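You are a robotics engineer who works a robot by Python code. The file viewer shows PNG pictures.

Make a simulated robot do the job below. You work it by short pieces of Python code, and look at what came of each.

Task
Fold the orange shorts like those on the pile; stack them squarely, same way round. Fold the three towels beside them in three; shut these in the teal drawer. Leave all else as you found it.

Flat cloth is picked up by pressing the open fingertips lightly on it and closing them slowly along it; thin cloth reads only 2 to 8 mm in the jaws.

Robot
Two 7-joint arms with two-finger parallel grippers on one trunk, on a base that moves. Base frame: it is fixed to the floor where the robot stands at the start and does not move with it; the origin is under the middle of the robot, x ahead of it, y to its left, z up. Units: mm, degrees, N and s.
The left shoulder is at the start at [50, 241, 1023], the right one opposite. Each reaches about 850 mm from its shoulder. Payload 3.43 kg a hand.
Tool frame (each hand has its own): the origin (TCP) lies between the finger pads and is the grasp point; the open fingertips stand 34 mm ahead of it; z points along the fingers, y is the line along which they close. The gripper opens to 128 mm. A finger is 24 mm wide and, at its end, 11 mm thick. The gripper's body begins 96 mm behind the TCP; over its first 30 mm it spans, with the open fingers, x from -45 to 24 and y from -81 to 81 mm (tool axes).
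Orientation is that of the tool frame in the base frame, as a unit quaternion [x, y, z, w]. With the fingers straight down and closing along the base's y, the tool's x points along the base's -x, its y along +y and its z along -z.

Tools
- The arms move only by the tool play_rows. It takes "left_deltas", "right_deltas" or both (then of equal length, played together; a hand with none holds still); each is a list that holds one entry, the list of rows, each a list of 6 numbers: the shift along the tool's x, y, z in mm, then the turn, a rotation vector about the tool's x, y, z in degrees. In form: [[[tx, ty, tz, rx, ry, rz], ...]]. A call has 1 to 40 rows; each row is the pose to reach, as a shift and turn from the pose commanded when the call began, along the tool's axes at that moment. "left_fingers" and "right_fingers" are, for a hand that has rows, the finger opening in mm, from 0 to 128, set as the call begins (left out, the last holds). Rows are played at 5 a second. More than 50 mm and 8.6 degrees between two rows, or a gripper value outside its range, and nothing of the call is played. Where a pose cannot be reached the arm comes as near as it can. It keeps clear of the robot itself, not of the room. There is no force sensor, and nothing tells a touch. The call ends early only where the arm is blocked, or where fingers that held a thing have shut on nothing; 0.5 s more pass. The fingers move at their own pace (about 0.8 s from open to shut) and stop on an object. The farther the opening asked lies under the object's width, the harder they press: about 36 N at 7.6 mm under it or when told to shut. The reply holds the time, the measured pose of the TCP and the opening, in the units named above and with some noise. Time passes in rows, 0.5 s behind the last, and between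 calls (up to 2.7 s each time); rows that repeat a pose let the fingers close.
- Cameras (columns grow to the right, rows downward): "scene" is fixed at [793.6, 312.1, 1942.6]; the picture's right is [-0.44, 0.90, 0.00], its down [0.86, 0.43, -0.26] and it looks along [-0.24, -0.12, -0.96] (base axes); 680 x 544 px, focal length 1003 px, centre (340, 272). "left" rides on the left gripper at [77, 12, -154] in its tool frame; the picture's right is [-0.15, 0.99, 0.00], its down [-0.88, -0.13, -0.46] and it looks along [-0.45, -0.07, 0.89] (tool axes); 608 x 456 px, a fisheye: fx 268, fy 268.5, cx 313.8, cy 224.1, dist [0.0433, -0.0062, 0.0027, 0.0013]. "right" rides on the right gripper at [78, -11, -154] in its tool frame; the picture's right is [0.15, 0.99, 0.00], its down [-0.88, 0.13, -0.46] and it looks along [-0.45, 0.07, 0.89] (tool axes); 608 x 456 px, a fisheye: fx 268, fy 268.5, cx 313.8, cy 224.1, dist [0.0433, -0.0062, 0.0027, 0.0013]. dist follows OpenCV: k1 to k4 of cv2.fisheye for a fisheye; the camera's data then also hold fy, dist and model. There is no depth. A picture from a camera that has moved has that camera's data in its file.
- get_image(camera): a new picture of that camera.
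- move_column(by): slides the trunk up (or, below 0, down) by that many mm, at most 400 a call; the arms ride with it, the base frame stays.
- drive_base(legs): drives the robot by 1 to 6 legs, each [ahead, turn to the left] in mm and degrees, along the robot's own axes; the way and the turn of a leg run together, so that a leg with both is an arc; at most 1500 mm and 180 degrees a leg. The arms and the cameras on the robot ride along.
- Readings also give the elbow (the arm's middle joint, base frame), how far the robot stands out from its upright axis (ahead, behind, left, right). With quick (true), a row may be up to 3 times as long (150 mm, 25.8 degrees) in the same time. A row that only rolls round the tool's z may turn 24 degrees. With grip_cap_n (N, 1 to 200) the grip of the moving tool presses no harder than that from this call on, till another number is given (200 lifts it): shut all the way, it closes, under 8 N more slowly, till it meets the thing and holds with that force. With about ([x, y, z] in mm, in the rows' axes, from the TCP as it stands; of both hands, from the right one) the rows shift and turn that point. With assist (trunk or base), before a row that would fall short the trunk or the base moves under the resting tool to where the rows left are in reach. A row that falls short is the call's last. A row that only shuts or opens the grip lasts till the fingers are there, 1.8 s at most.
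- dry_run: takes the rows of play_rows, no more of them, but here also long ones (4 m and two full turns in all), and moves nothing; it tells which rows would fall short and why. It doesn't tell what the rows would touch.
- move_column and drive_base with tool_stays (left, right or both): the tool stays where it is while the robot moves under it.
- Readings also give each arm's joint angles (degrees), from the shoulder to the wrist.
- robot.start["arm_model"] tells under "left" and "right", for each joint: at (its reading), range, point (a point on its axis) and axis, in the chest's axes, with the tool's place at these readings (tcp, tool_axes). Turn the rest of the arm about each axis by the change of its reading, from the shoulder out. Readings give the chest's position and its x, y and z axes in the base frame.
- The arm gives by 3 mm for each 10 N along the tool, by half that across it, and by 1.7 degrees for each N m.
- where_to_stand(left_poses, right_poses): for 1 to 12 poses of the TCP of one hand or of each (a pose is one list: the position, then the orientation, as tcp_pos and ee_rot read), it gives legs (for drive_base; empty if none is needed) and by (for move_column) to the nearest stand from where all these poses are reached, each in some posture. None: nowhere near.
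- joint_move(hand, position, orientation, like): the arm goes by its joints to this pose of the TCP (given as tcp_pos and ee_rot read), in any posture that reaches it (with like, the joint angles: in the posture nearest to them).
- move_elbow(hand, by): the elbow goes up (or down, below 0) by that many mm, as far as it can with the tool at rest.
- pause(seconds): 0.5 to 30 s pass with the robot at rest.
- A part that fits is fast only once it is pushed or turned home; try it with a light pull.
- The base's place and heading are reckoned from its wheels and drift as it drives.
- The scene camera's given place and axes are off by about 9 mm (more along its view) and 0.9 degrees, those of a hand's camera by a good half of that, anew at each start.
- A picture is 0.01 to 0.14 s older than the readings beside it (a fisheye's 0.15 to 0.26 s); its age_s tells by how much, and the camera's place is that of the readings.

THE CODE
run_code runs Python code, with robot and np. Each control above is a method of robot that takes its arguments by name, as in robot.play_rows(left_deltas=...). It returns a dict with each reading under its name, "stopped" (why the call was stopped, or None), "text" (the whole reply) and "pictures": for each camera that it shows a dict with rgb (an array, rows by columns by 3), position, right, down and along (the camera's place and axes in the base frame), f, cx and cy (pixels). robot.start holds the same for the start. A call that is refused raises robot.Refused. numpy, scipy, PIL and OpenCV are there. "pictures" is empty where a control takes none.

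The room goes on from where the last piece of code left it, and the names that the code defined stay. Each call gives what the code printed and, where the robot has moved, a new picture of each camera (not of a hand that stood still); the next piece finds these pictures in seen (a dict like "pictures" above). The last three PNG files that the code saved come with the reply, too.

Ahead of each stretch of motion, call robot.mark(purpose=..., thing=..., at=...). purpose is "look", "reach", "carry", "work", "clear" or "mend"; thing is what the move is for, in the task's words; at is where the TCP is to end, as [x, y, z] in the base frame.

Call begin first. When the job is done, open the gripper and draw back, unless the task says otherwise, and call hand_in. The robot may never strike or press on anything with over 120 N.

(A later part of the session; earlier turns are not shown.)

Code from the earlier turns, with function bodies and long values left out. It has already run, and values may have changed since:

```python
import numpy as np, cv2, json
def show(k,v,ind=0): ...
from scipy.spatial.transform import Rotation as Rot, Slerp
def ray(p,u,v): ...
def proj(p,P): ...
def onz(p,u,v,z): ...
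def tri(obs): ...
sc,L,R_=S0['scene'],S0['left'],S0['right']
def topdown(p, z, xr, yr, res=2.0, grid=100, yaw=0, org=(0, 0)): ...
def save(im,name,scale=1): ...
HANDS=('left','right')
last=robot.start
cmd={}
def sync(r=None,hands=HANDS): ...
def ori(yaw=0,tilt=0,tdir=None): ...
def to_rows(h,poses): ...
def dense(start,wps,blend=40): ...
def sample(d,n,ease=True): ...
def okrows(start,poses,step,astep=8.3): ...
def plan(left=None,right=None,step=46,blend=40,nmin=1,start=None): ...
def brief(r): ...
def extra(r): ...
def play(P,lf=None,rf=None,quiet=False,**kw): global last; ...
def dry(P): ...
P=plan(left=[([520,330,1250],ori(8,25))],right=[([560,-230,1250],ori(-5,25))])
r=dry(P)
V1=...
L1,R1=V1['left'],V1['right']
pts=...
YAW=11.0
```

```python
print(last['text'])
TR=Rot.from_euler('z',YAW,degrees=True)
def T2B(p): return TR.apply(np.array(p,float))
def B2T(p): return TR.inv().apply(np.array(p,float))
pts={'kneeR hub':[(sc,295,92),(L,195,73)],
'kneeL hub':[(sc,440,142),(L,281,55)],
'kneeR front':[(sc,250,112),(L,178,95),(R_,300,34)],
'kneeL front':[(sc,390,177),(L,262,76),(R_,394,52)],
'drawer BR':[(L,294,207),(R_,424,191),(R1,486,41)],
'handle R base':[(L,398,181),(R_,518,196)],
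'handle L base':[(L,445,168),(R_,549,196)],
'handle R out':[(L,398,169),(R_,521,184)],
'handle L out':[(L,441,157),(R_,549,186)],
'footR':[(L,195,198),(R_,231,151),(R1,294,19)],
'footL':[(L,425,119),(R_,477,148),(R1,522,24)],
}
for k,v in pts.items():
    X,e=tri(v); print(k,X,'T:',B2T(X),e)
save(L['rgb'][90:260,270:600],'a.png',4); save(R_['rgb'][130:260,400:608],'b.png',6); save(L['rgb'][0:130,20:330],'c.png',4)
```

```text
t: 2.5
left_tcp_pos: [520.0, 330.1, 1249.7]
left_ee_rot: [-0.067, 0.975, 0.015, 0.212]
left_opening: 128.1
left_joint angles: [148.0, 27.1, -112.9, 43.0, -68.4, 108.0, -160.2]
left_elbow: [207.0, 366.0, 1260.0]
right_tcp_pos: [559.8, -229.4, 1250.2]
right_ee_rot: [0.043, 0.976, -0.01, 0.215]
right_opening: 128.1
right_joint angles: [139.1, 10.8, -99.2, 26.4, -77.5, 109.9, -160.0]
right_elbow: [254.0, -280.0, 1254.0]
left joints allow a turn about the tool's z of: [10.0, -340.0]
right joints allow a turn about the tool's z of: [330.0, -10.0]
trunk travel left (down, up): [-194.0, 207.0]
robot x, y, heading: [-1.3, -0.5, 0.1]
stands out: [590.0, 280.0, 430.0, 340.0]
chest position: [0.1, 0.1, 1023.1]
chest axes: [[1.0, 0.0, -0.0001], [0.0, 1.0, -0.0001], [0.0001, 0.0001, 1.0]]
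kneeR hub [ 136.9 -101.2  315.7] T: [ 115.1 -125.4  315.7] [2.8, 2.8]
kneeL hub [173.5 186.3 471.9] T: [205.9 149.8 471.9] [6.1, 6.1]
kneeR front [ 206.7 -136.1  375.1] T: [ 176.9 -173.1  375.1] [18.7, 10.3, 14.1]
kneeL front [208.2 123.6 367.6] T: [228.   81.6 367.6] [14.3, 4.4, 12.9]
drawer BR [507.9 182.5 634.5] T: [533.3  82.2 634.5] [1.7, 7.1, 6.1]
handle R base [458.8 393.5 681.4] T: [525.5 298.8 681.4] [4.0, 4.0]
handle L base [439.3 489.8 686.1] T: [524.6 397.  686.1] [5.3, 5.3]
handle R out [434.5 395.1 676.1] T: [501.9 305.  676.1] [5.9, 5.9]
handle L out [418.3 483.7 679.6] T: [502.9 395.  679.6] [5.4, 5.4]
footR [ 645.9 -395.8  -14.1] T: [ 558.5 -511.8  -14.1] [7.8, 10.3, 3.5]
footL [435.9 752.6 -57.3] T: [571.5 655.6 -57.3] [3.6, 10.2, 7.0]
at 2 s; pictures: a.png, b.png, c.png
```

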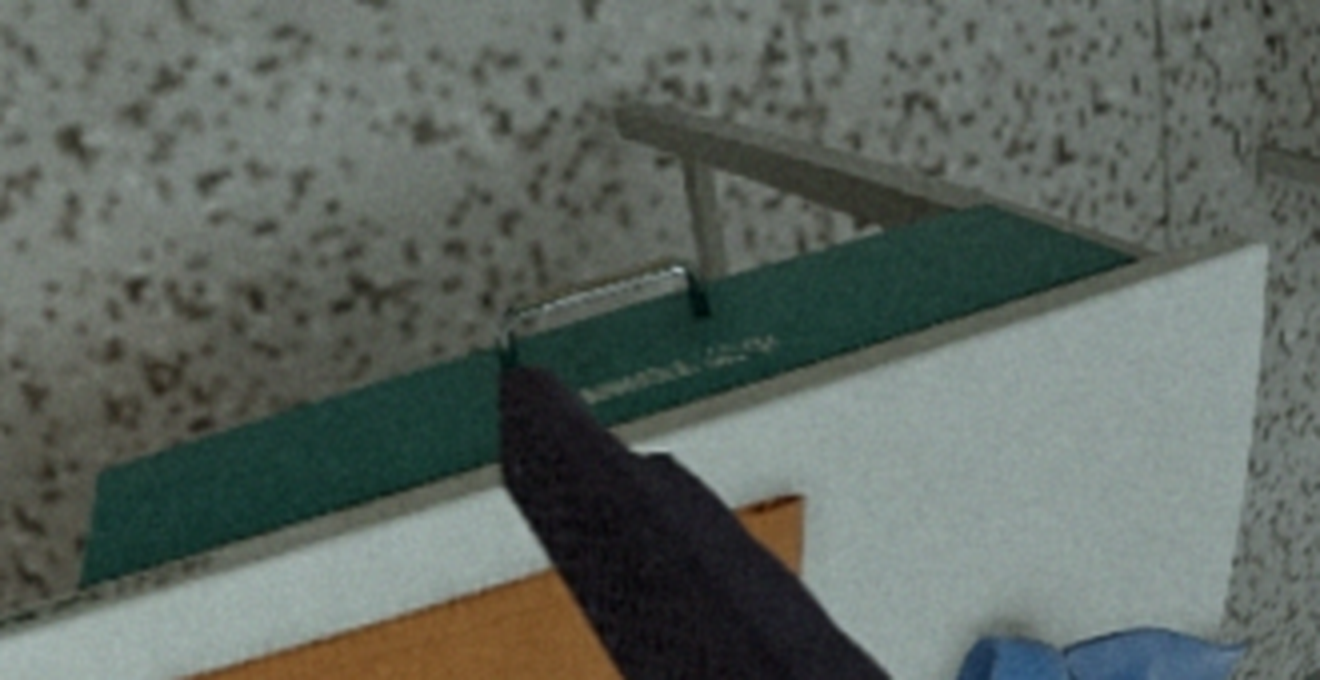

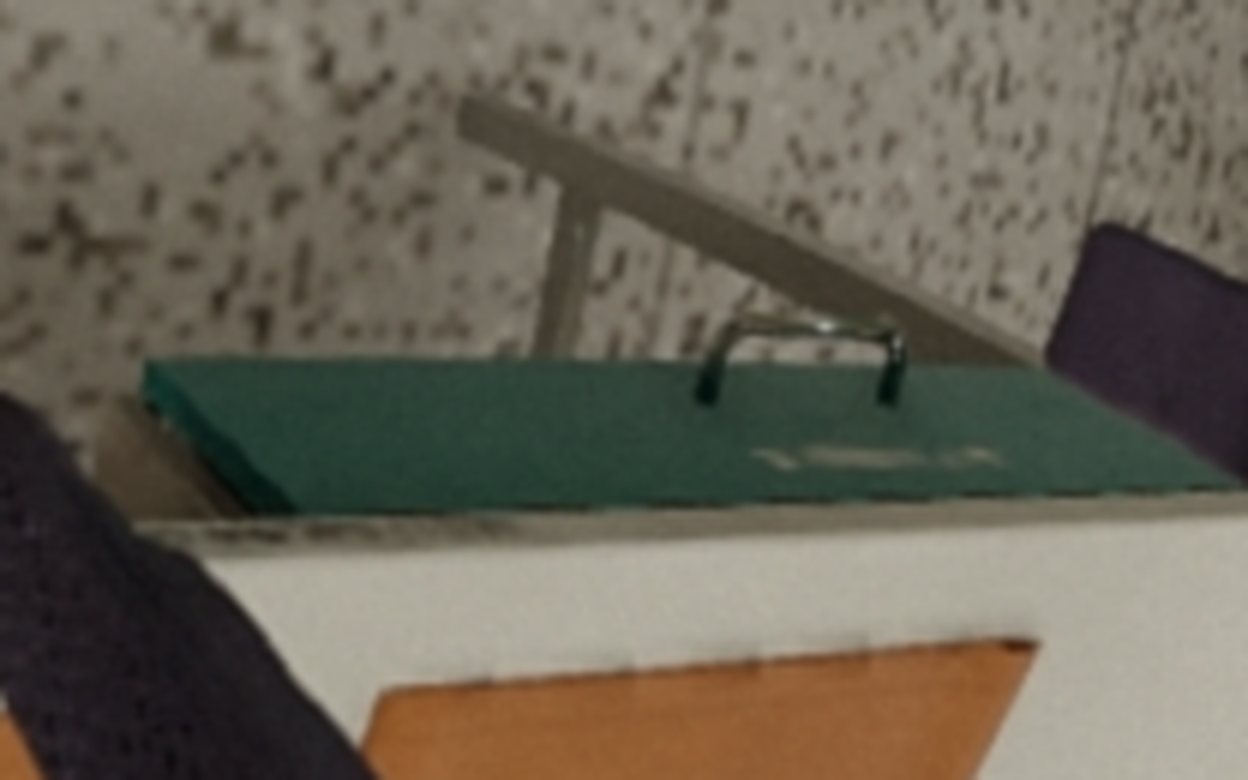

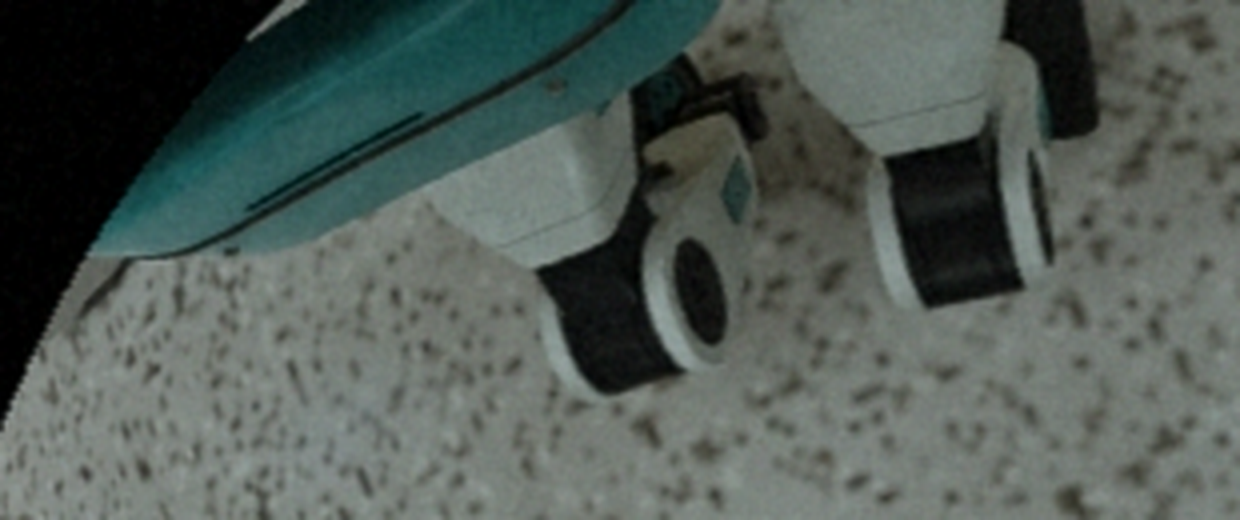

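```python
from scipy.optimize import least_squares
AM=robot.start['arm_model']
def rodr(a,t):
    K=np.array([[0,-a[2],a[1]],[a[2],0,-a[0]],[-a[1],a[0],0]])
    return np.eye(3)+np.sin(t)*K+(1-np.cos(t))*K@K
ARM={}
for h in HANDS:
    m=AM[h]; ax=np.array(m['axis'],float); ax/=np.linalg.norm(ax,axis=1)[:,None]
    ARM[h]=dict(q0=np.array(m['at']),lim=np.array(m['range']),pt=np.array(m['point'],float),ax=ax,tcp=np.array(m['tcp'],float),R=Rot.from_matrix(np.array(m['tool_axes']).T).as_matrix())
def fk(h,q,full=False):
    a=ARM[h]; R=np.eye(3); t=np.zeros(3); pts=[]; axs=[]
    for i in range(7):
        pts.append(R@a['pt'][i]+t); axs.append(R@a['ax'][i])
        Ri=rodr(a['ax'][i],np.radians(q[i]-a['q0'][i])); ti=a['pt'][i]-Ri@a['pt'][i]
        t=R@ti+t; R=R@Ri
    p=R@a['tcp']+t; Rt=R@a['R']
    return (p,Rt,np.array(pts),np.array(axs)) if full else (p,Rt)
for h in HANDS:
    p,Rt,pts,axs=fk(h,last[h+'_joint angles'],True); print(h,p+[0,0,1023.1],Rot.from_matrix(Rt).as_quat(),pts[3]+[0,0,1023.1])
    print(np.linalg.norm(pts[3]-pts[1]),np.linalg.norm(pts[5]-pts[3]),np.linalg.norm(p-pts[5]))
    print('zero',fk(h,np.zeros(7),True)[2])
def ik(h,p,Rm,q,margin=6,it=60):
    lim=ARM[h]['lim']; lo=lim[:,0]+margin; hi=lim[:,1]-margin; q=np.clip(np.array(q,float),lo,hi)
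    for k in range(it):
        pp,Rt,pts,axs=fk(h,q,True)
        E=Rm@Rt.T
        e=np.r_[p-pp,200*Rot.from_matrix(E).as_rotvec()]
        if np.linalg.norm(e)<0.3: break
        J=np.vstack([np.cross(axs,pp-pts).T,200*axs.T])
        act=np.ones(7,bool)
        for _ in range(3):
            Ja=J*act; dq=np.degrees(Ja.T@np.linalg.solve(Ja@Ja.T+np.eye(6)*200,e))
            bad=((q+dq>hi)&(q>=hi-1e-6))|((q+dq<lo)&(q<=lo+1e-6))
            if not (bad&act).any(): break
            act&=~bad
        m=np.abs(dq).max()
        if m>20: dq*=20/m
        q=np.clip(q+dq,lo,hi)
    return q,np.linalg.norm(e),pts
# chest front
for u,v in [(418,2),(430,1)]:
    for z in (800,900,1000,1100): print(z,onz(sc,u,v,z))
for u,v in [(45,64),(80,62),(130,45),(190,14)]:
    print([onz(L,u,v,z) for z in (800,900,1000)])
```

```text
left [ 519.7  329.9 1250. ] [-0.1  1.   0.   0.2] [ 207.2  365.9 1260.1]
310.5763548745914 300.62423856252434 236.00008646682764
zero [[  50.   176.8    0. ]
 [  50.   241.2    0. ]
 [  50.   241.2  -92.9]
 [  70.1  241.2 -309.9]
 [  50.   241.3 -405.9]
 [  50.1  241.2 -609.9]
 [  50.   241.3 -664.9]]
right [ 559.9 -229.5 1250.2] [ 0.   1.  -0.   0.2] [ 254.2 -279.9 1253.9]
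310.6440176631629 300.6765187713959 236.00009704664788
zero [[  50.  -176.7    0. ]
 [  50.  -241.1    0. ]
 [  50.  -241.2  -93. ]
 [  70.  -241.1 -310. ]
 [  50.  -241.2 -406. ]
 [  50.1 -241.1 -610. ]
 [  50.1 -241.2 -665. ]]
800 [150.  103.8 800. ]
900 [206.3 122.  900. ]
1000 [ 262.6  140.2 1000. ]
1100 [ 319.   158.5 1100. ]
800 [141.9 116.9 800. ]
900 [198.9 133.9 900. ]
1000 [ 255.9  151.  1000. ]
1100 [ 313.   168.1 1100. ]
[array([ 100. , -183.6,  800. ]), array([152. , -62.1, 900. ]), array([ 204. ,   59.4, 1000. ])]
[array([134.9, -94.4, 800. ]), array([177.3,   2.5, 900. ]), array([ 219.6,   99.4, 1000. ])]
[array([149.7,  10.6, 800. ]), array([188. ,  78.6, 900. ]), array([ 226.2,  146.5, 1000. ])]
[array([140.1, 112.5, 800. ]), array([181. , 152.3, 900. ]), array([ 222. ,  192.2, 1000. ])]
at 2 s; pictures: none, as the robot has not moved
```

```python
ZT=790.0   # table top (first guess)
TO=np.zeros(3)  # origin of the table axes in the base frame (updated when the base drifts)
def T2B(p): return TR.apply(np.array(p,float))+TO
def B2T(p): return TR.inv().apply(np.array(p,float)-TO)
def tip(x,y,h,yaw,tilt=0,tdir=None):
    """TCP pose (base frame) whose fingertip middle is at table coords x,y, h above the table"""
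    R=TR*ori(yaw,tilt,tdir)
    return (T2B([x,y,ZT+h])-R.apply([0,0,34]),R)
def tipof(h,measured=False):
    p,R=(np.array(last[h+'_tcp_pos']),Rot.from_quat(last[h+'_ee_rot'])) if measured else cmd[h]
    return B2T(p+R.apply([0,0,34]))-[0,0,ZT]
def baseT():
    x,y,a=last['robot x, y, heading']; p=B2T([x,y,0]); return np.array([p[0],p[1],a-np.degrees(TR.as_rotvec()[2])])
def emu(pose,B,zc=None):
    """pose as it would stand to the robot if its base were at B (table axes) and its chest at zc"""
    x,y,a=last['robot x, y, heading']; Rc=Rot.from_euler('z',a,degrees=True)
    Rb=TR*Rot.from_euler('z',B[2],degrees=True); pb=T2B([B[0],B[1],0])
    dz=0 if zc is None else last['chest position'][2]-zc
    M=Rc*Rb.inv()
    return (M.apply(pose[0]-pb)+[x,y,dz],M*pose[1])
def dryw(left=None,right=None):
    a={}
    for h,w in (('left',left),('right',right)):
        if w is not None: a[h+'_deltas']=[to_rows(h,w)]
    r=robot.dry_run(**a); print(r['text']); return r
B1=(300,110,25); B2=(300,110,-20)
Rw=[emu(tip(900,-150,250,-20,35),B1),emu(tip(940,-170,90,-45,45),B1),emu(tip(750,100,150,-90,20,-45),B1),emu(tip(600,360,60,-135),B1),emu(tip(600,360,0,-135),B1),emu(tip(590,320,90,-135),B1),
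    emu(tip(670,100,90,-180),B2),emu(tip(670,100,90,-180),B2),emu(tip(600,62,190,-180),B2),emu(tip(600,-120,130,-205),B2),emu(tip(600,-240,10,-225),B2)]
Lw=[emu(tip(650,620,400,60,15,40),B1),emu(tip(600,640,350,90,10,40),B1),emu(tip(600,640,300,130,10,40),B1),emu(tip(600,640,300,170,10,40),B1),emu(tip(600,640,300,200,10,40),B1),emu(tip(600,640,300,200,10,40),B1),
    emu(tip(1000,260,100,180,15,0),B2),emu(tip(1035,245,0,180,15,0),B2),emu(tip(1035,62,130,170,30,-10),B2),emu(tip(1035,-50,90,160,35,-20),B2),emu(tip(1035,-121,10,155,40,-25),B2)]
r=dryw(Lw,Rw)
```

```text
left hand would fall short: row 7, 8, 9, 10 (row 7: joint 7 at its end (1 is at the shoulder); short by 95.0 mm and 139.0 degrees; another posture of the arm reaches the last pose; with assist the robot looks for a place from which the rows are in reach)
right hand would fall short: row 11 (row 11: joint 7 at its end (1 is at the shoulder); short by 46.0 mm and 93.0 degrees; another posture of the arm reaches the last pose; with assist the robot looks for a place from which the rows are in reach)
at 2 s; pictures: scene
```

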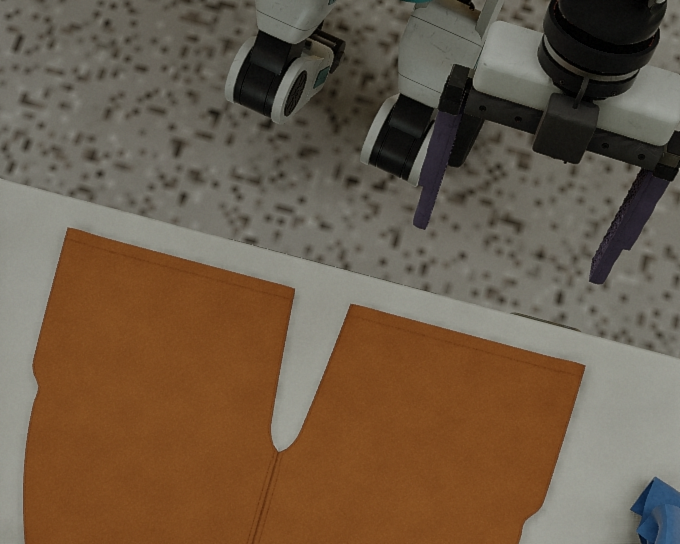

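```python
def to_rows(h,poses):
    p0,R0=cmd[h]; out=[]; prev=np.zeros(3)
    for p,R in poses:
        v=(R0.inv()*R).as_rotvec(degrees=True); n=np.linalg.norm(v)
        if n>1e-6:
            c=[v,v/n*(n-360)]; v=min(c,key=lambda w:np.linalg.norm(w-prev))
        prev=v
        out.append([float(x) for x in list(R0.inv().apply(np.array(p,float)-p0))+list(v)])
    return out
r=dryw(Lw,Rw)
```

```text
every row is in reach
at 2 s; pictures: scene
```

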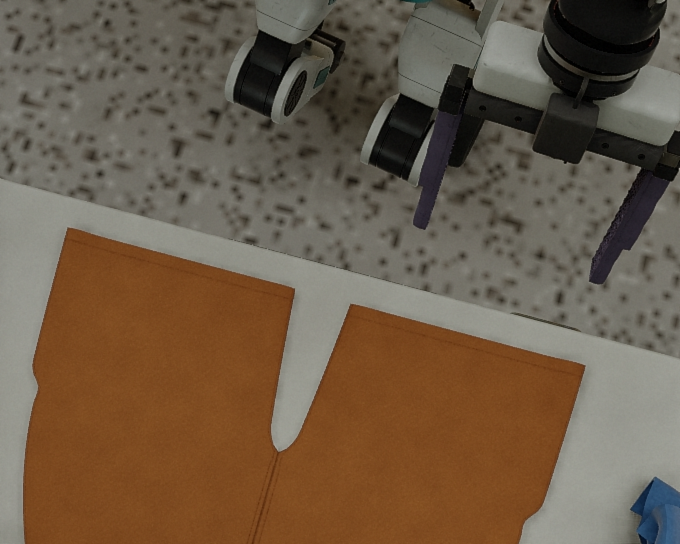

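```python
def simlegs(B,legs,n=1):
    x,y,a=B; tr=[]
    for d,t in legs:
        for k in range(n):
            dd,tt=d/n,np.radians(t/n)
            c=dd if abs(tt)<1e-9 else dd*np.sin(tt/2)/(tt/2)
            x+=c*np.cos(np.radians(a)+tt/2); y+=c*np.sin(np.radians(a)+tt/2); a+=t/n
            tr.append((x,y,a))
    return np.array(tr)
def drive(legs,**kw):
    global last
    r=robot.drive_base(legs=[[float(a),float(b)] for a,b in legs],**kw); last=r; extra(r); sync(r); brief(r); print('baseT',baseT()); return r
B0=baseT()
s=least_squares(lambda v:simlegs(B0,[(110,v[0]),(v[1],v[2])])[-1]-B1,[40,220,0]); legs=[(110,s.x[0]),(s.x[1],s.x[2])]; print(legs)
robot.mark(purpose='reach',thing='the orange shorts',at=[float(v) for v in T2B([900,135,1250])])
r=drive(legs)
V2={c:robot.get_image(camera=c)['pictures'][c] for c in ('left','right','scene')}
```

```text
[(110, np.float64(37.99186003686483)), (np.float64(216.4443755473719), np.float64(-2.091860036867002))]
t=6.3 stopped=None base=[274.8, 171.9, 37.2] chest=[274.8, 172.7, 1023.1]
  left: [491.3, 749.3, 1249.7] err=[0. 0. 0.] ang=0.0 open=128.1 q=[148.0, 27.5, -112.7, 43.5, -68.5, 107.8, -159.8] elb=[219.0, 591.0, 1260.0]
  right: [860.1, 325.9, 1250.4] err=[0. 0. 0.] ang=0.0 open=128.1 q=[139.2, 11.3, -99.1, 27.3, -77.4, 109.7, -159.6] elb=[647.0, 99.0, 1254.0]
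baseT [302.6 116.3  26.2]
at 6 s; pictures: scene, right, left
```

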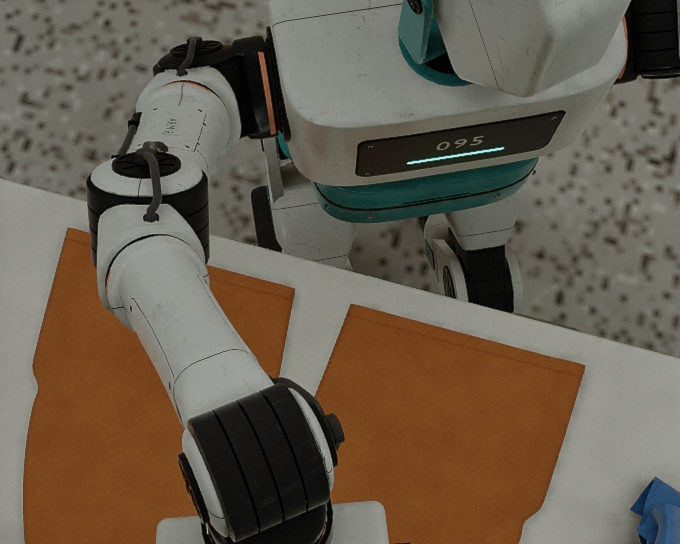

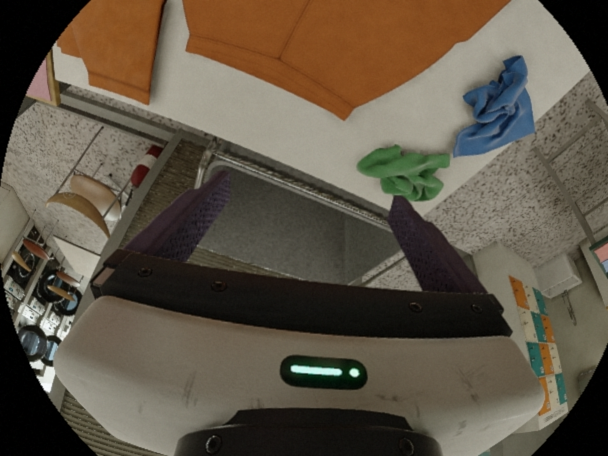

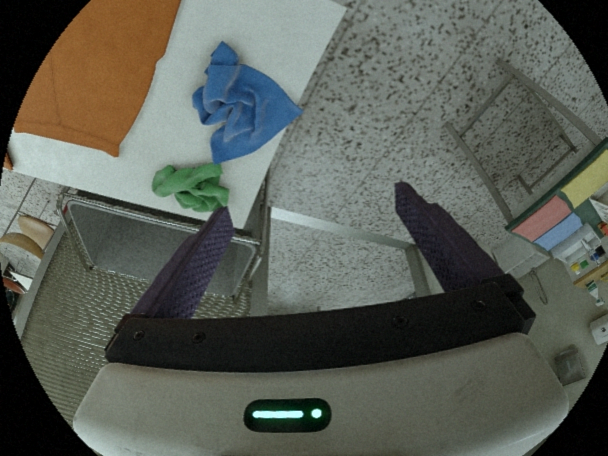

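```python
save(V2['scene']['rgb'][0:340,230:680],'a.png',3)
save(topdown(V2['right'],ZT,(500,1300),(-600,750),1.1,100,YAW),'b.png')
save(topdown(V2['left'],ZT,(500,1300),(-100,800),0.9,100,YAW),'c.png')
def relcam(p,B):
    x,y,a=B; Rb=Rot.from_euler('z',a,degrees=True).inv(); q=dict(p)
    q['position']=Rb.apply(np.array(p['position'])-[x,y,0])
    for k in ('right','down','along'): q[k]=Rb.apply(p[k])
    return q
scr=relcam(V2['scene'],last['robot x, y, heading'])
for u,v in [(368,214),(497,195),(365,175),(555,113)]:
    print([onz(scr,u,v,z) for z in (750,800,850,900,1000,1100)])
print(tri([(scr,368,214),(L,78,63)]),tri([(scr,497,195),(L,158,21)]))
```

```text
[array([110.4, -92.3, 750. ]), array([126.6, -96.9, 800. ]), array([ 142.9, -101.5,  850. ]), array([ 159.1, -106.1,  900. ]), array([ 191.6, -115.3, 1000. ]), array([ 224.1, -124.5, 1100. ])]
[array([116.1,  72.2, 750. ]), array([132.2,  60.7, 800. ]), array([148.2,  49.2, 850. ]), array([164.2,  37.7, 900. ]), array([ 196.2,   14.7, 1000. ]), array([ 228.2,   -8.3, 1100. ])]
[array([ 58.7, -85.9, 750. ]), array([ 77.1, -90.7, 800. ]), array([ 95.5, -95.6, 850. ]), array([ 113.9, -100.5,  900. ]), array([ 150.8, -110.2, 1000. ]), array([ 187.6, -119.9, 1100. ])]
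[array([ 21.1, 171.1, 750. ]), array([ 41.1, 155.5, 800. ]), array([ 61.1, 139.8, 850. ]), array([ 81.1, 124.2, 900. ]), array([ 121.1,   92.9, 1000. ]), array([ 161.1,   61.6, 1100. ])]
(array([131.6, -97.6, 802.7]), [3.9, 3.9]) (array([131. ,  61.5, 796.6]), [0.0, 0.0])
at 6 s; pictures: a.png, b.png, c.png
```

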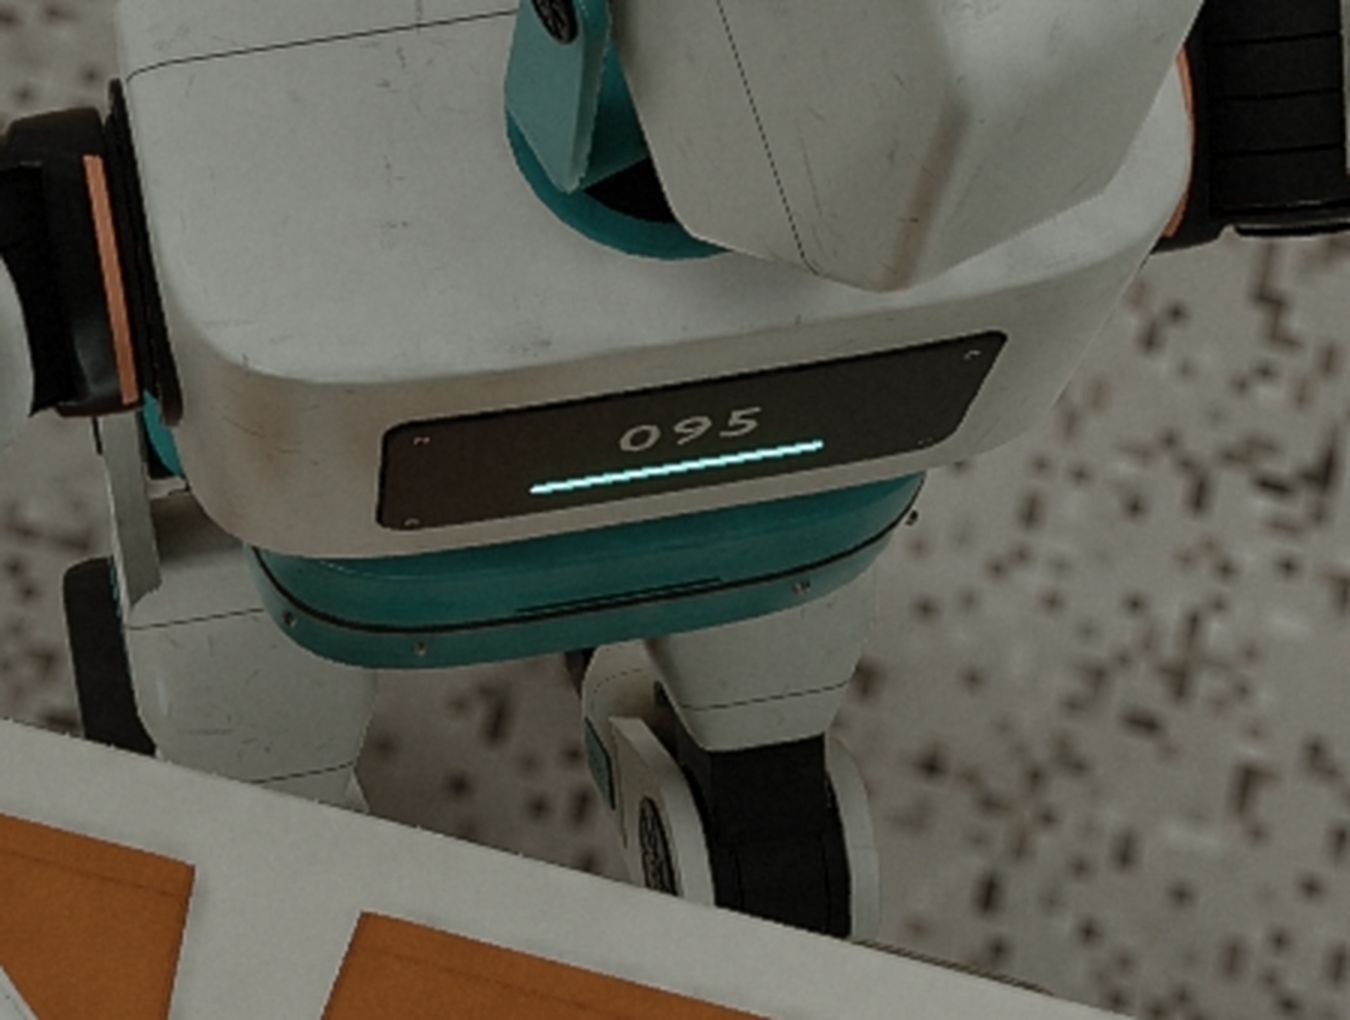

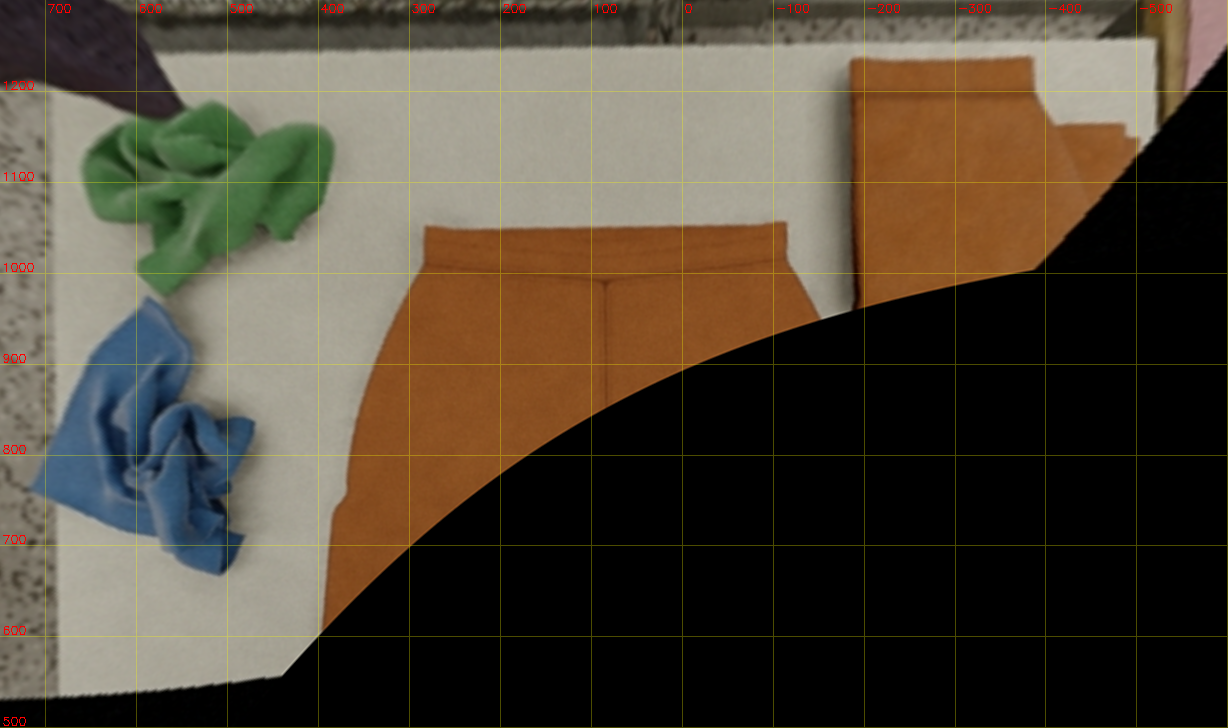

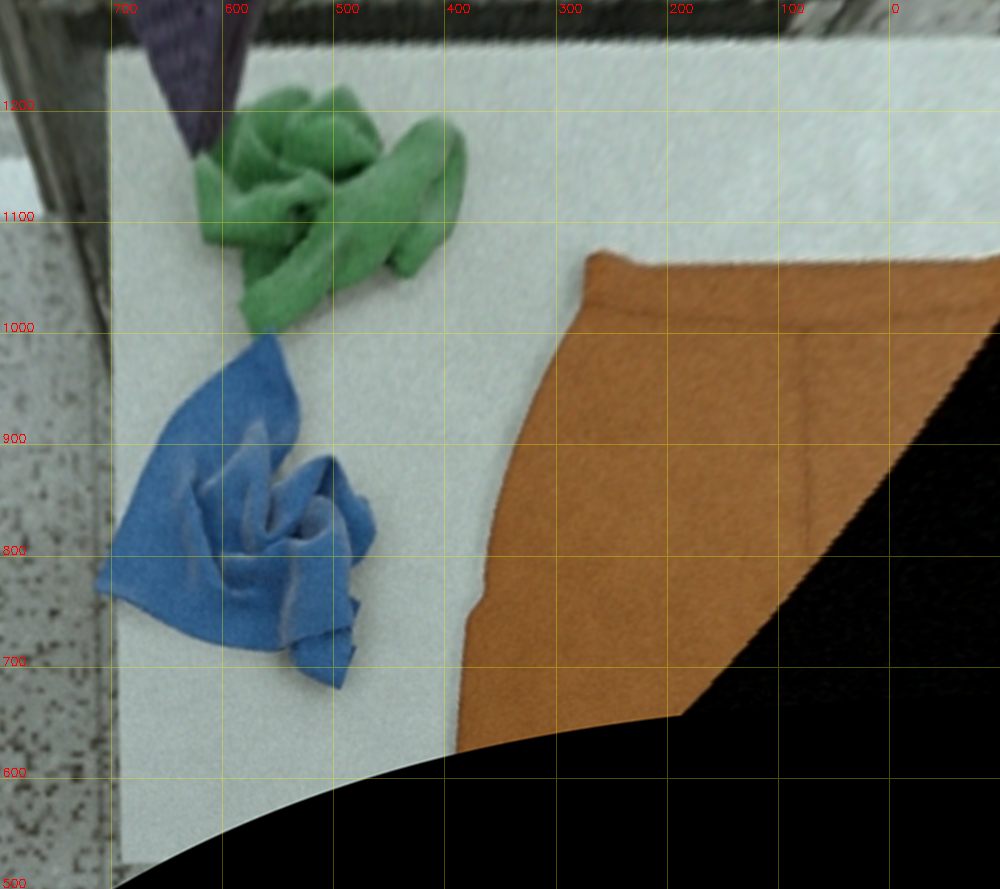

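```python
def go(left=None,right=None,lf=None,rf=None,step=46,blend=40,nmin=1,check=True,**kw):
    P=plan(left,right,step,blend,nmin)
    if check:
        n=len(next(iter(P.values())))
        idx=list(range(n)) if n<=40 else sorted(set(np.linspace(0,n-1,40).round().astype(int)))
        r=robot.dry_run(**{h+'_deltas':[to_rows(h,[P[h][i] for i in idx])] for h in P})
        if 'every row is in reach' not in r['text']:
            print(r['text']); raise RuntimeError('dry run failed')
    return play(P,lf,rf,**kw)
def mark(purpose,thing,pose):
    p=pose[0] if isinstance(pose,tuple) else pose
    robot.mark(purpose=purpose,thing=thing,at=[round(float(v),1) for v in p])
def snap(*cams):
    return {c:robot.get_image(camera=c)['pictures'][c] for c in (cams or ('left','right','scene'))}
print(tipof('left'),tipof('right'))
g=tip(950,-160,100,-45,50)
mark('look','the pile of shorts',g)
go(left=[tip(615,670,330,120,12,60)],right=[g])
V3=snap()
save(V3['right']['rgb'][0:330],'a.png',2.4)
```

```text
[637.2 649.7 428.9] [920.  160.9 429.6]
  >> left joints allow a turn about the tool's z of: [100.0, -250.0]
  >> right joints allow a turn about the tool's z of: [250.0, -100.0]
t=9.3 stopped=None base=[275.3, 172.3, 37.2] chest=[275.2, 173.1, 1023.7]
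  left: [474.4, 768.5, 1153.4] err=[0.8 0.1 0.1] ang=0.2 open=128.1 q=[144.0, 30.9, -123.2, 52.1, -63.3, 108.7, -73.7] elb=[219.0, 614.0, 1239.0]
  right: [941.6, 39.2, 911.3] err=[ 0.1  0.4 -0.6] ang=0.2 open=128.1 q=[129.4, 67.8, -128.9, 115.7, -124.3, 102.6, -68.9] elb=[717.0, -148.0, 1098.0]
at 9 s; pictures: scene, right, left, a.png
```

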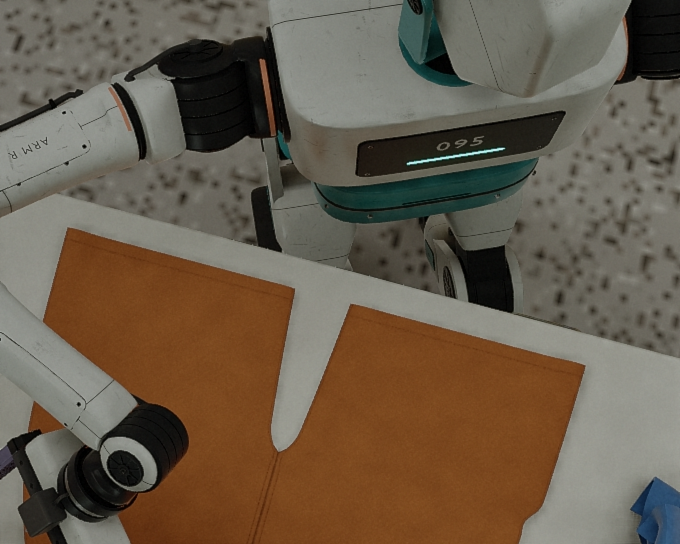

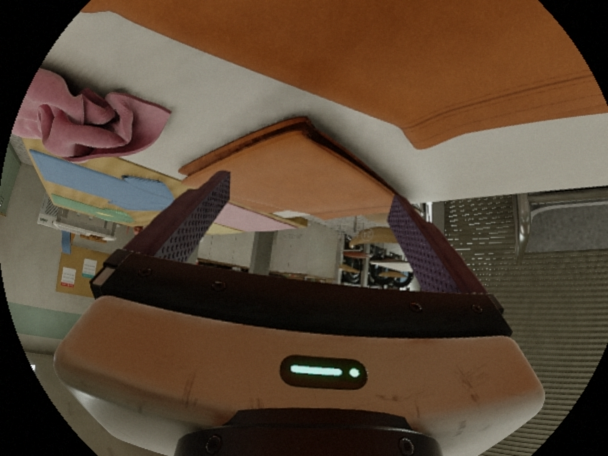

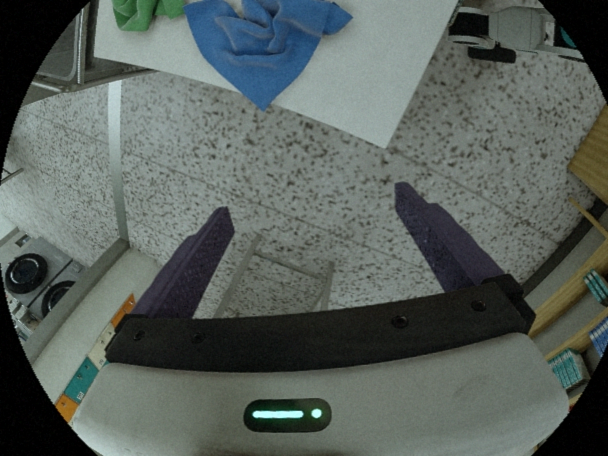

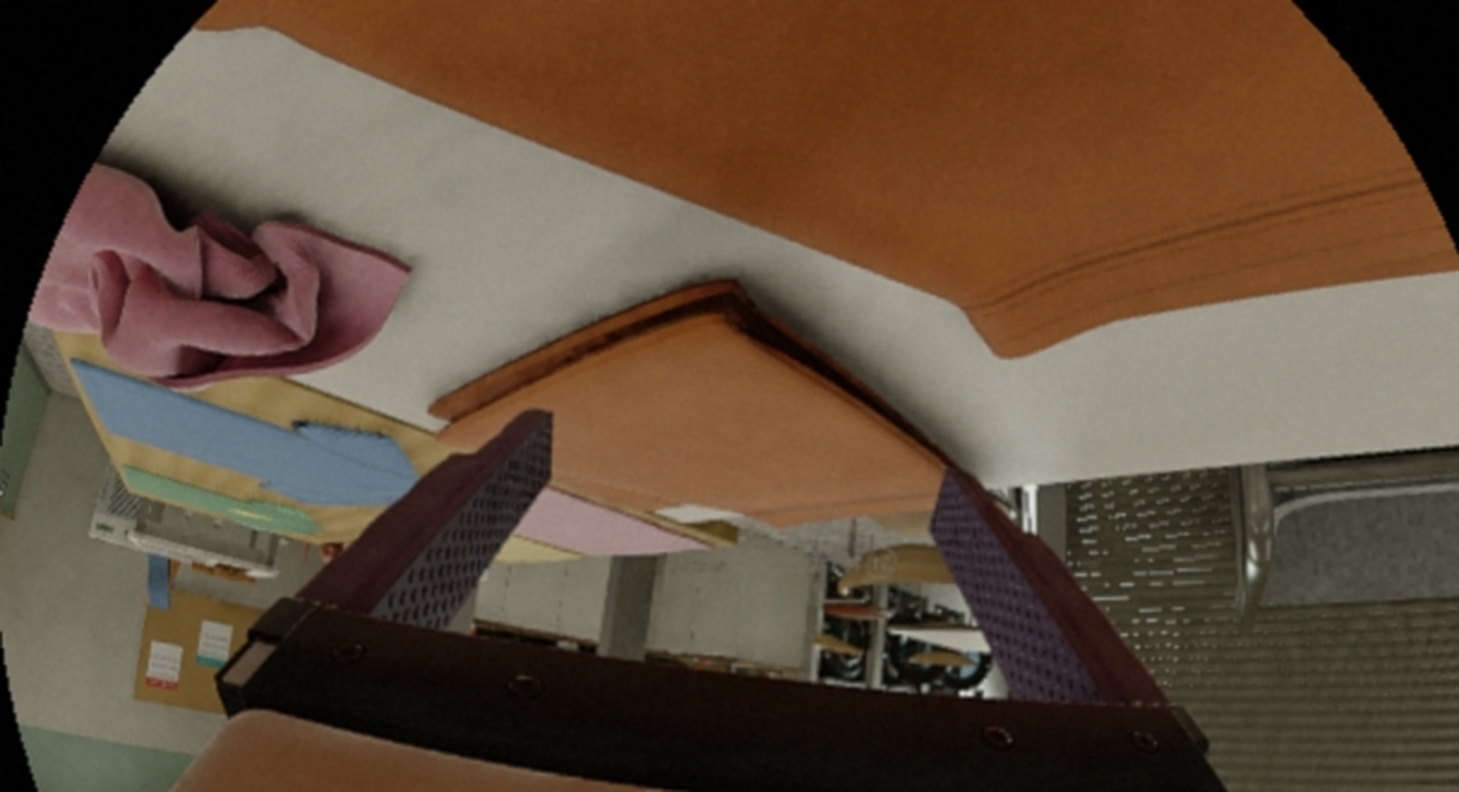

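```python
def avg(c,n=6):
    ps=[robot.get_image(camera=c)['pictures'][c] for _ in range(n)]
    q=dict(ps[-1]); q['rgb']=np.mean([p['rgb'].astype(float) for p in ps],0).round().astype(np.uint8)
    for k in ('position','right','down','along'): q[k]=np.mean([p[k] for p in ps],0)
    return q
def virt(p,target,fov=30,size=(1200,800),up=(0,0,1),gamma=1.0):
    o=np.array(p['position'],float); a=np.array(target,float)-o; a/=np.linalg.norm(a)
    r=np.cross(a,up); r/=np.linalg.norm(r); d=np.cross(a,r)
    f=size[0]/2/np.tan(np.radians(fov/2))
    U,V=np.meshgrid(np.arange(size[0])-size[0]/2,np.arange(size[1])-size[1]/2)
    P=o+ (a+U.reshape(-1,1)/f*r+V.reshape(-1,1)/f*d)*300
    uv=proj(p,P).astype(np.float32)
    im=cv2.remap(p['rgb'],uv[:,0].reshape(U.shape),uv[:,1].reshape(U.shape),cv2.INTER_LANCZOS4)
    if gamma!=1: im=(255*(im/255.)**gamma).astype(np.uint8)
    return dict(position=o,right=r,down=d,along=a,f=f,cx=size[0]/2,cy=size[1]/2,rgb=im)
A3=avg('right',8)
save(virt(A3,T2B([960,-190,805]),26,gamma=0.6)['rgb'],'a.png')
save(virt(A3,T2B([1020,-260,805]),65,(1400,700),gamma=0.7)['rgb'],'b.png')
print(robot.get_image(camera='right')['text'][:200])
```

```text
taken
at 9 s; pictures: a.png, b.png
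```

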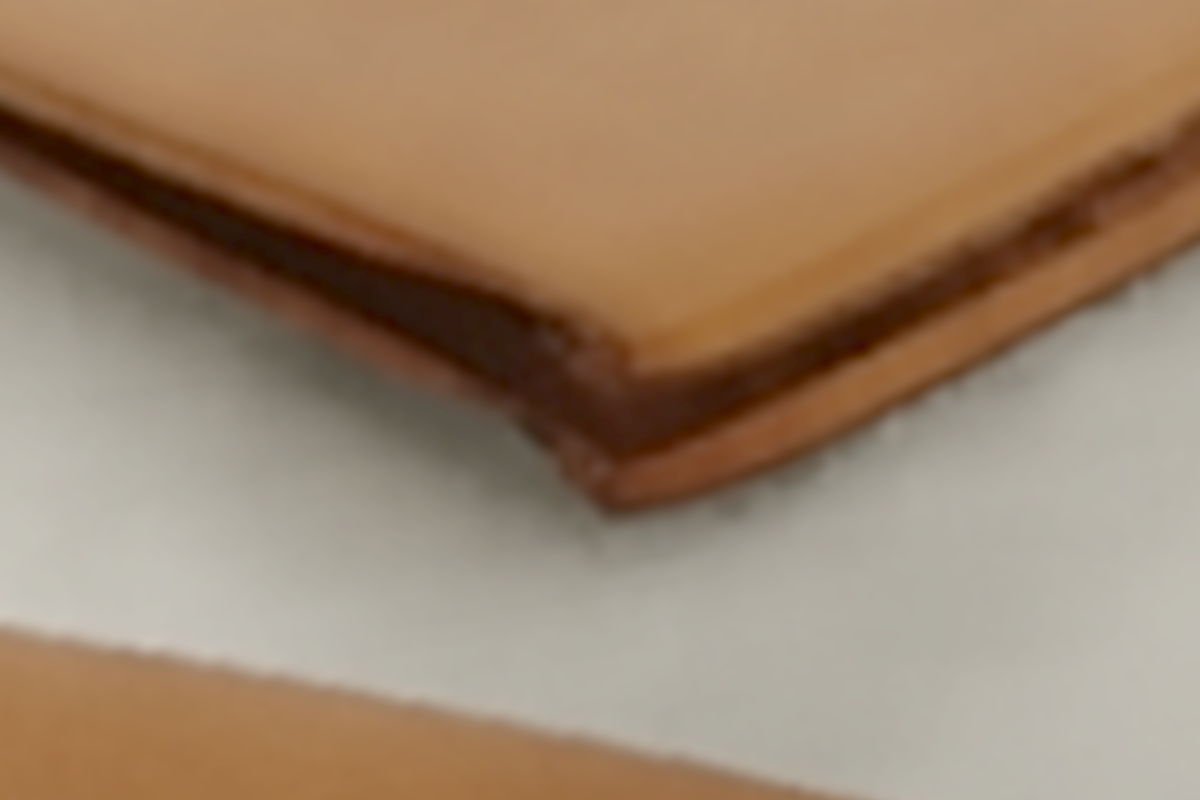

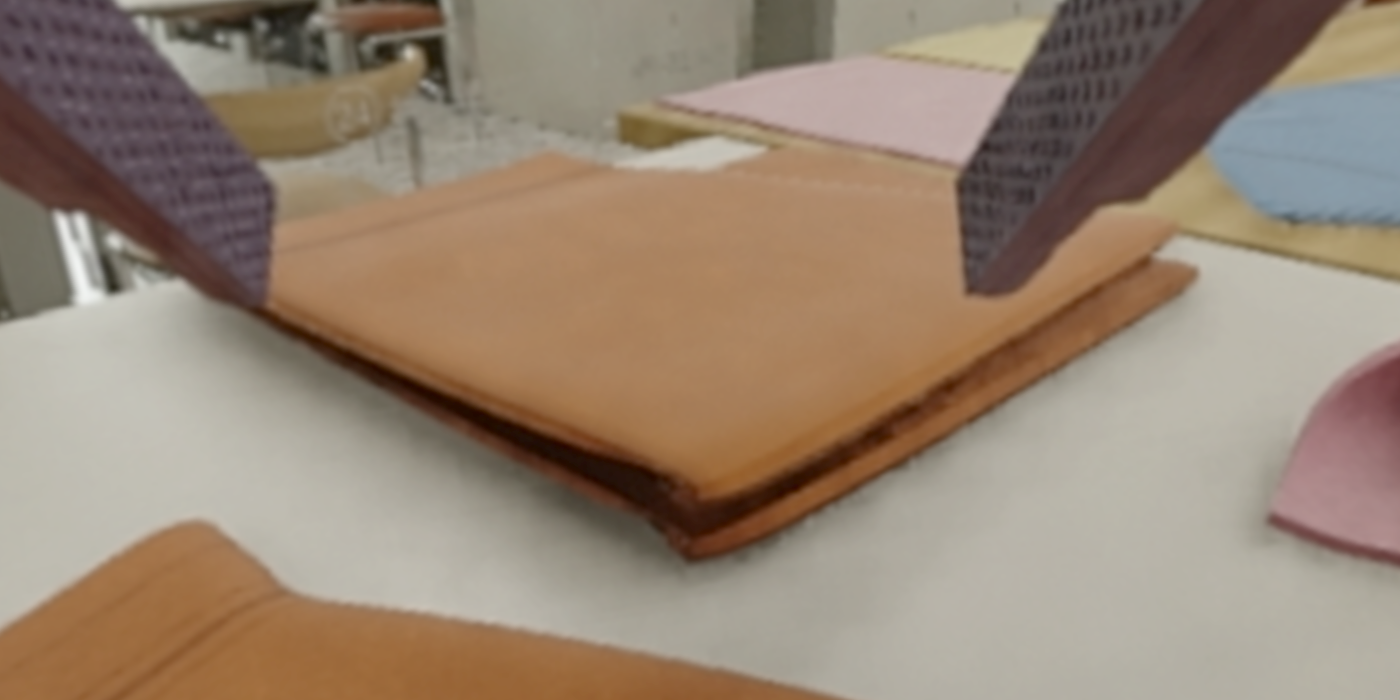

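```python
g=tip(598,370,55,-135)
mark('reach','the orange shorts: hem corner',g)
go(left=[tip(615,680,260,170,10,50),tip(615,690,210,218,10,46)],right=[tip(770,110,130,-90,22,-45),g],rf=44,lf=60)
V4=snap(); A4=avg('right',4)
save(A4['rgb'],'a.png',2)
```

```text
>> left joints allow a turn about the tool's z of: [200.0, -140.0]
  >> right joints allow a turn about the tool's z of: [120.0, -240.0]
t=13.0 stopped=None base=[275.3, 172.2, 37.2] chest=[275.2, 173.1, 1023.3]
  left: [468.9, 789.4, 1033.3] err=[ 0.1 -0.3 -0.2] ang=0.2 open=59.9 q=[139.6, 45.0, -125.6, 73.2, -65.9, 94.6, 31.7] elb=[172.0, 657.0, 1192.0]
  right: [516.3, 477.8, 879.5] err=[-0.1  0.5  0.5] ang=0.3 open=44.2 q=[118.9, -5.4, -104.1, 84.1, -58.7, 78.1, 63.6] elb=[648.0, 212.0, 1167.0]
at 13 s; pictures: scene, right, left, a.png
```

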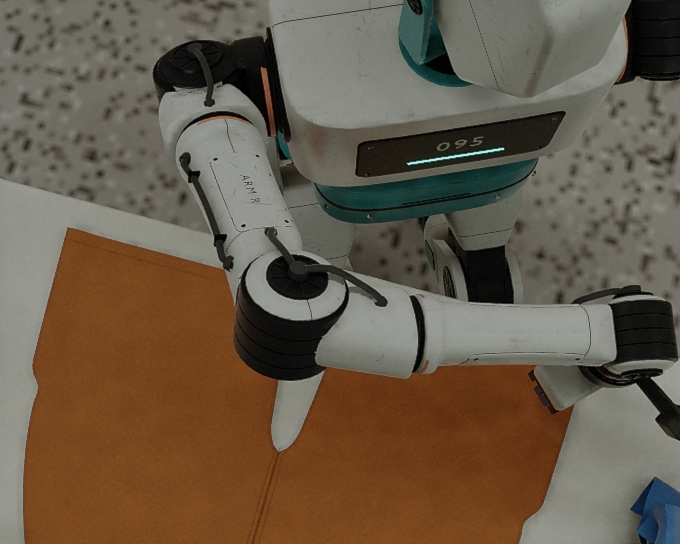

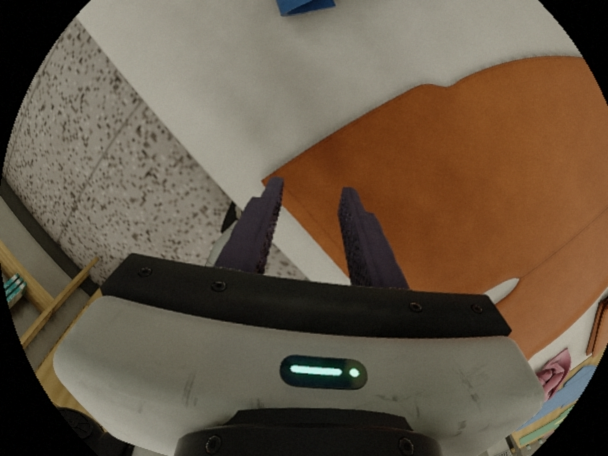

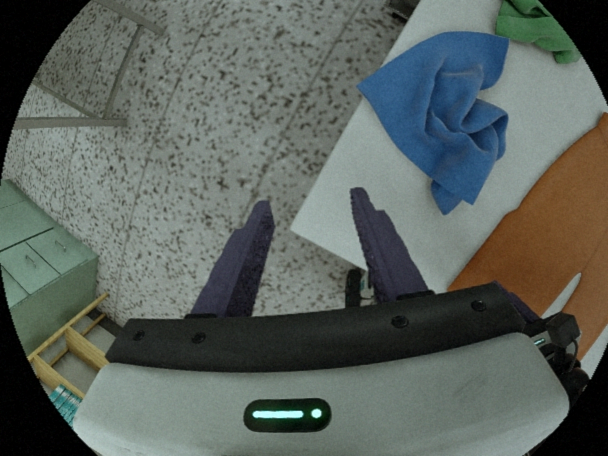

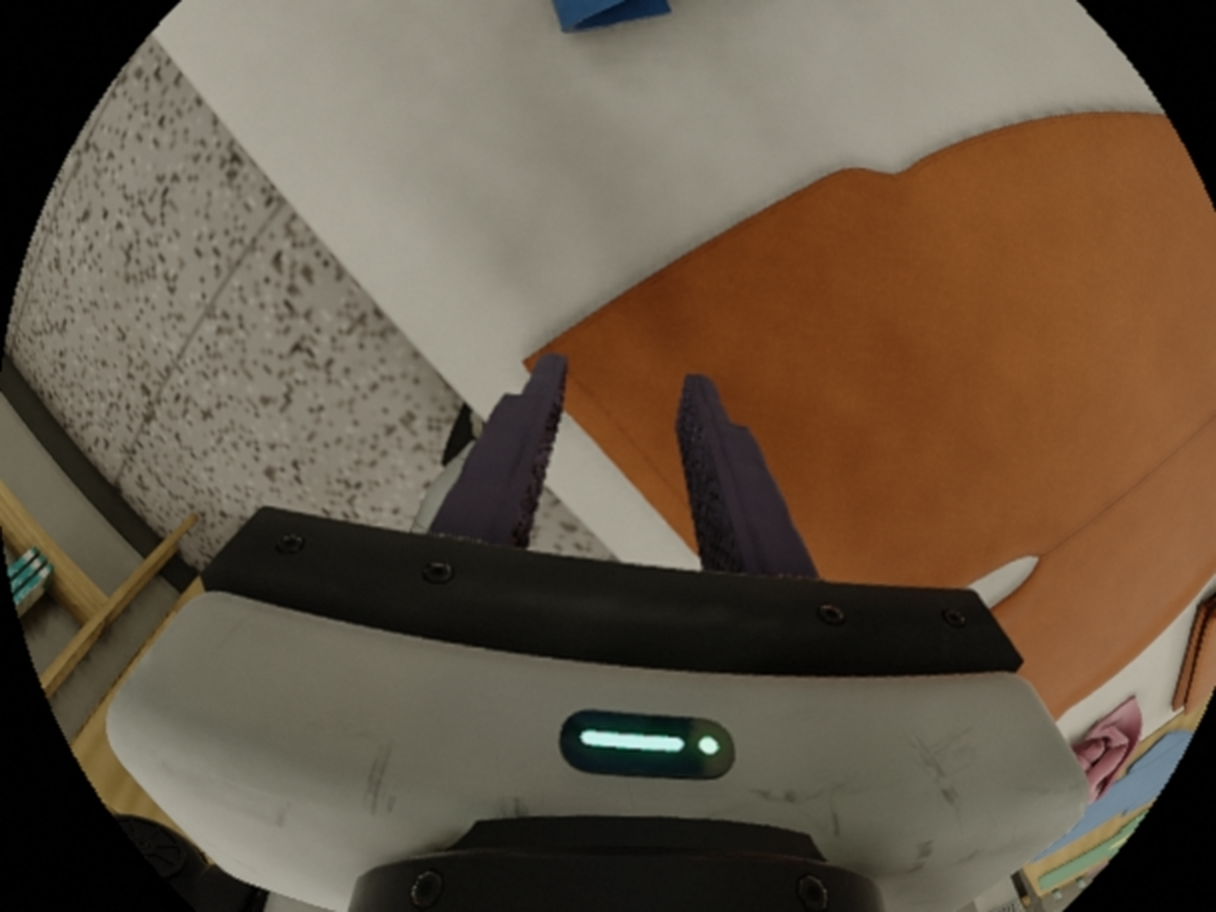

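```python
VIEWS={'sc':(sc,'scene',0),'L0':(L,'left',0),'R0':(R_,'right',0),'L1':(L1,'left',0),'R1':(R1,'right',0),
 'L2':(V2['left'],'left',1),'R2':(V2['right'],'right',1),'L3':(V3['left'],'left',1),'R3':(A3,'right',1),'L4':(V4['left'],'left',1),'R4':(A4,'right',1)}
OBS={'hemRR':{'sc':(67.5,228),'R0':(244.5,256),'L1':(110.5,110.5),'R1':(369.5,69)},
'hemRL':{'sc':(294.5,288.5),'L0':(269,274),'L1':(209,69),'R1':(492.5,71.5)},
'hemLR':{'sc':(351,304),'L0':(306.5,262.5),'R0':(464,246),'L1':(240.5,58),'R1':(518,75)},
'hemLL':{'sc':(585,365.5),'L0':(471,214),'R0':(572,237),'L1':(381,31),'R1':(598,90),'R4':(261.5,180.5)},
'crotch':{'sc':(279,452),'L1':(253,136),'R1':(488,140.5),'R4':(520,278),'L4':(581,272)},
'waistL':{'L1':(345.5,205.5),'R1':(511,214),'L2':(118,156),'R2':(346,120)},
'waistR':{'R2':(186,50),'R3':(419,149)},
'tabNR':{'R0':(96,234),'L1':(43,136),'R1':(231,68.5),'L0':(76,304)},
'tabNL':{'L0':(586.5,151),'L1':(506,12.5),'L2':(347,8),'L3':(386,148),'L4':(291,229)},
'blueL':{'L0':(581,252),'L1':(498,106),'L2':(302,110),'L3':(264,110),'L4':(357,86)},
'blueN':{'sc':(655,477),'L1':(428,77),'L2':(222,40),'L3':(353,17),'L4':(445,215),'R4':(281,15),'R2':(521,56)},
'pinkC':{'L1':(149,195),'R1':(346,173),'R3':(171,112),'R4':(568,348)},
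}
def montage(items,name,r=10,z=8,cols=9):
    tiles=[]
    for lab,img,(u,v) in items:
        M=np.array([[z,0,-z*u+r*z],[0,z,-z*v+r*z]],float)
        t=cv2.warpAffine(img,M,(2*r*z,2*r*z),flags=cv2.INTER_CUBIC); t=np.ascontiguousarray(t)
        cv2.circle(t,(r*z,r*z),2,(255,0,0),-1); cv2.putText(t,lab,(2,12),0,0.42,(255,255,0),1); tiles.append(t)
    while len(tiles)%cols: tiles.append(np.zeros_like(tiles[0]))
    save(np.vstack([np.hstack(tiles[i:i+cols]) for i in range(0,len(tiles),cols)]),name)
montage([(k+' '+v,VIEWS[v][0]['rgb'],uv) for k,o in OBS.items() for v,uv in o.items()],'a.png')
```

```text
at 13 s; pictures: a.png
```

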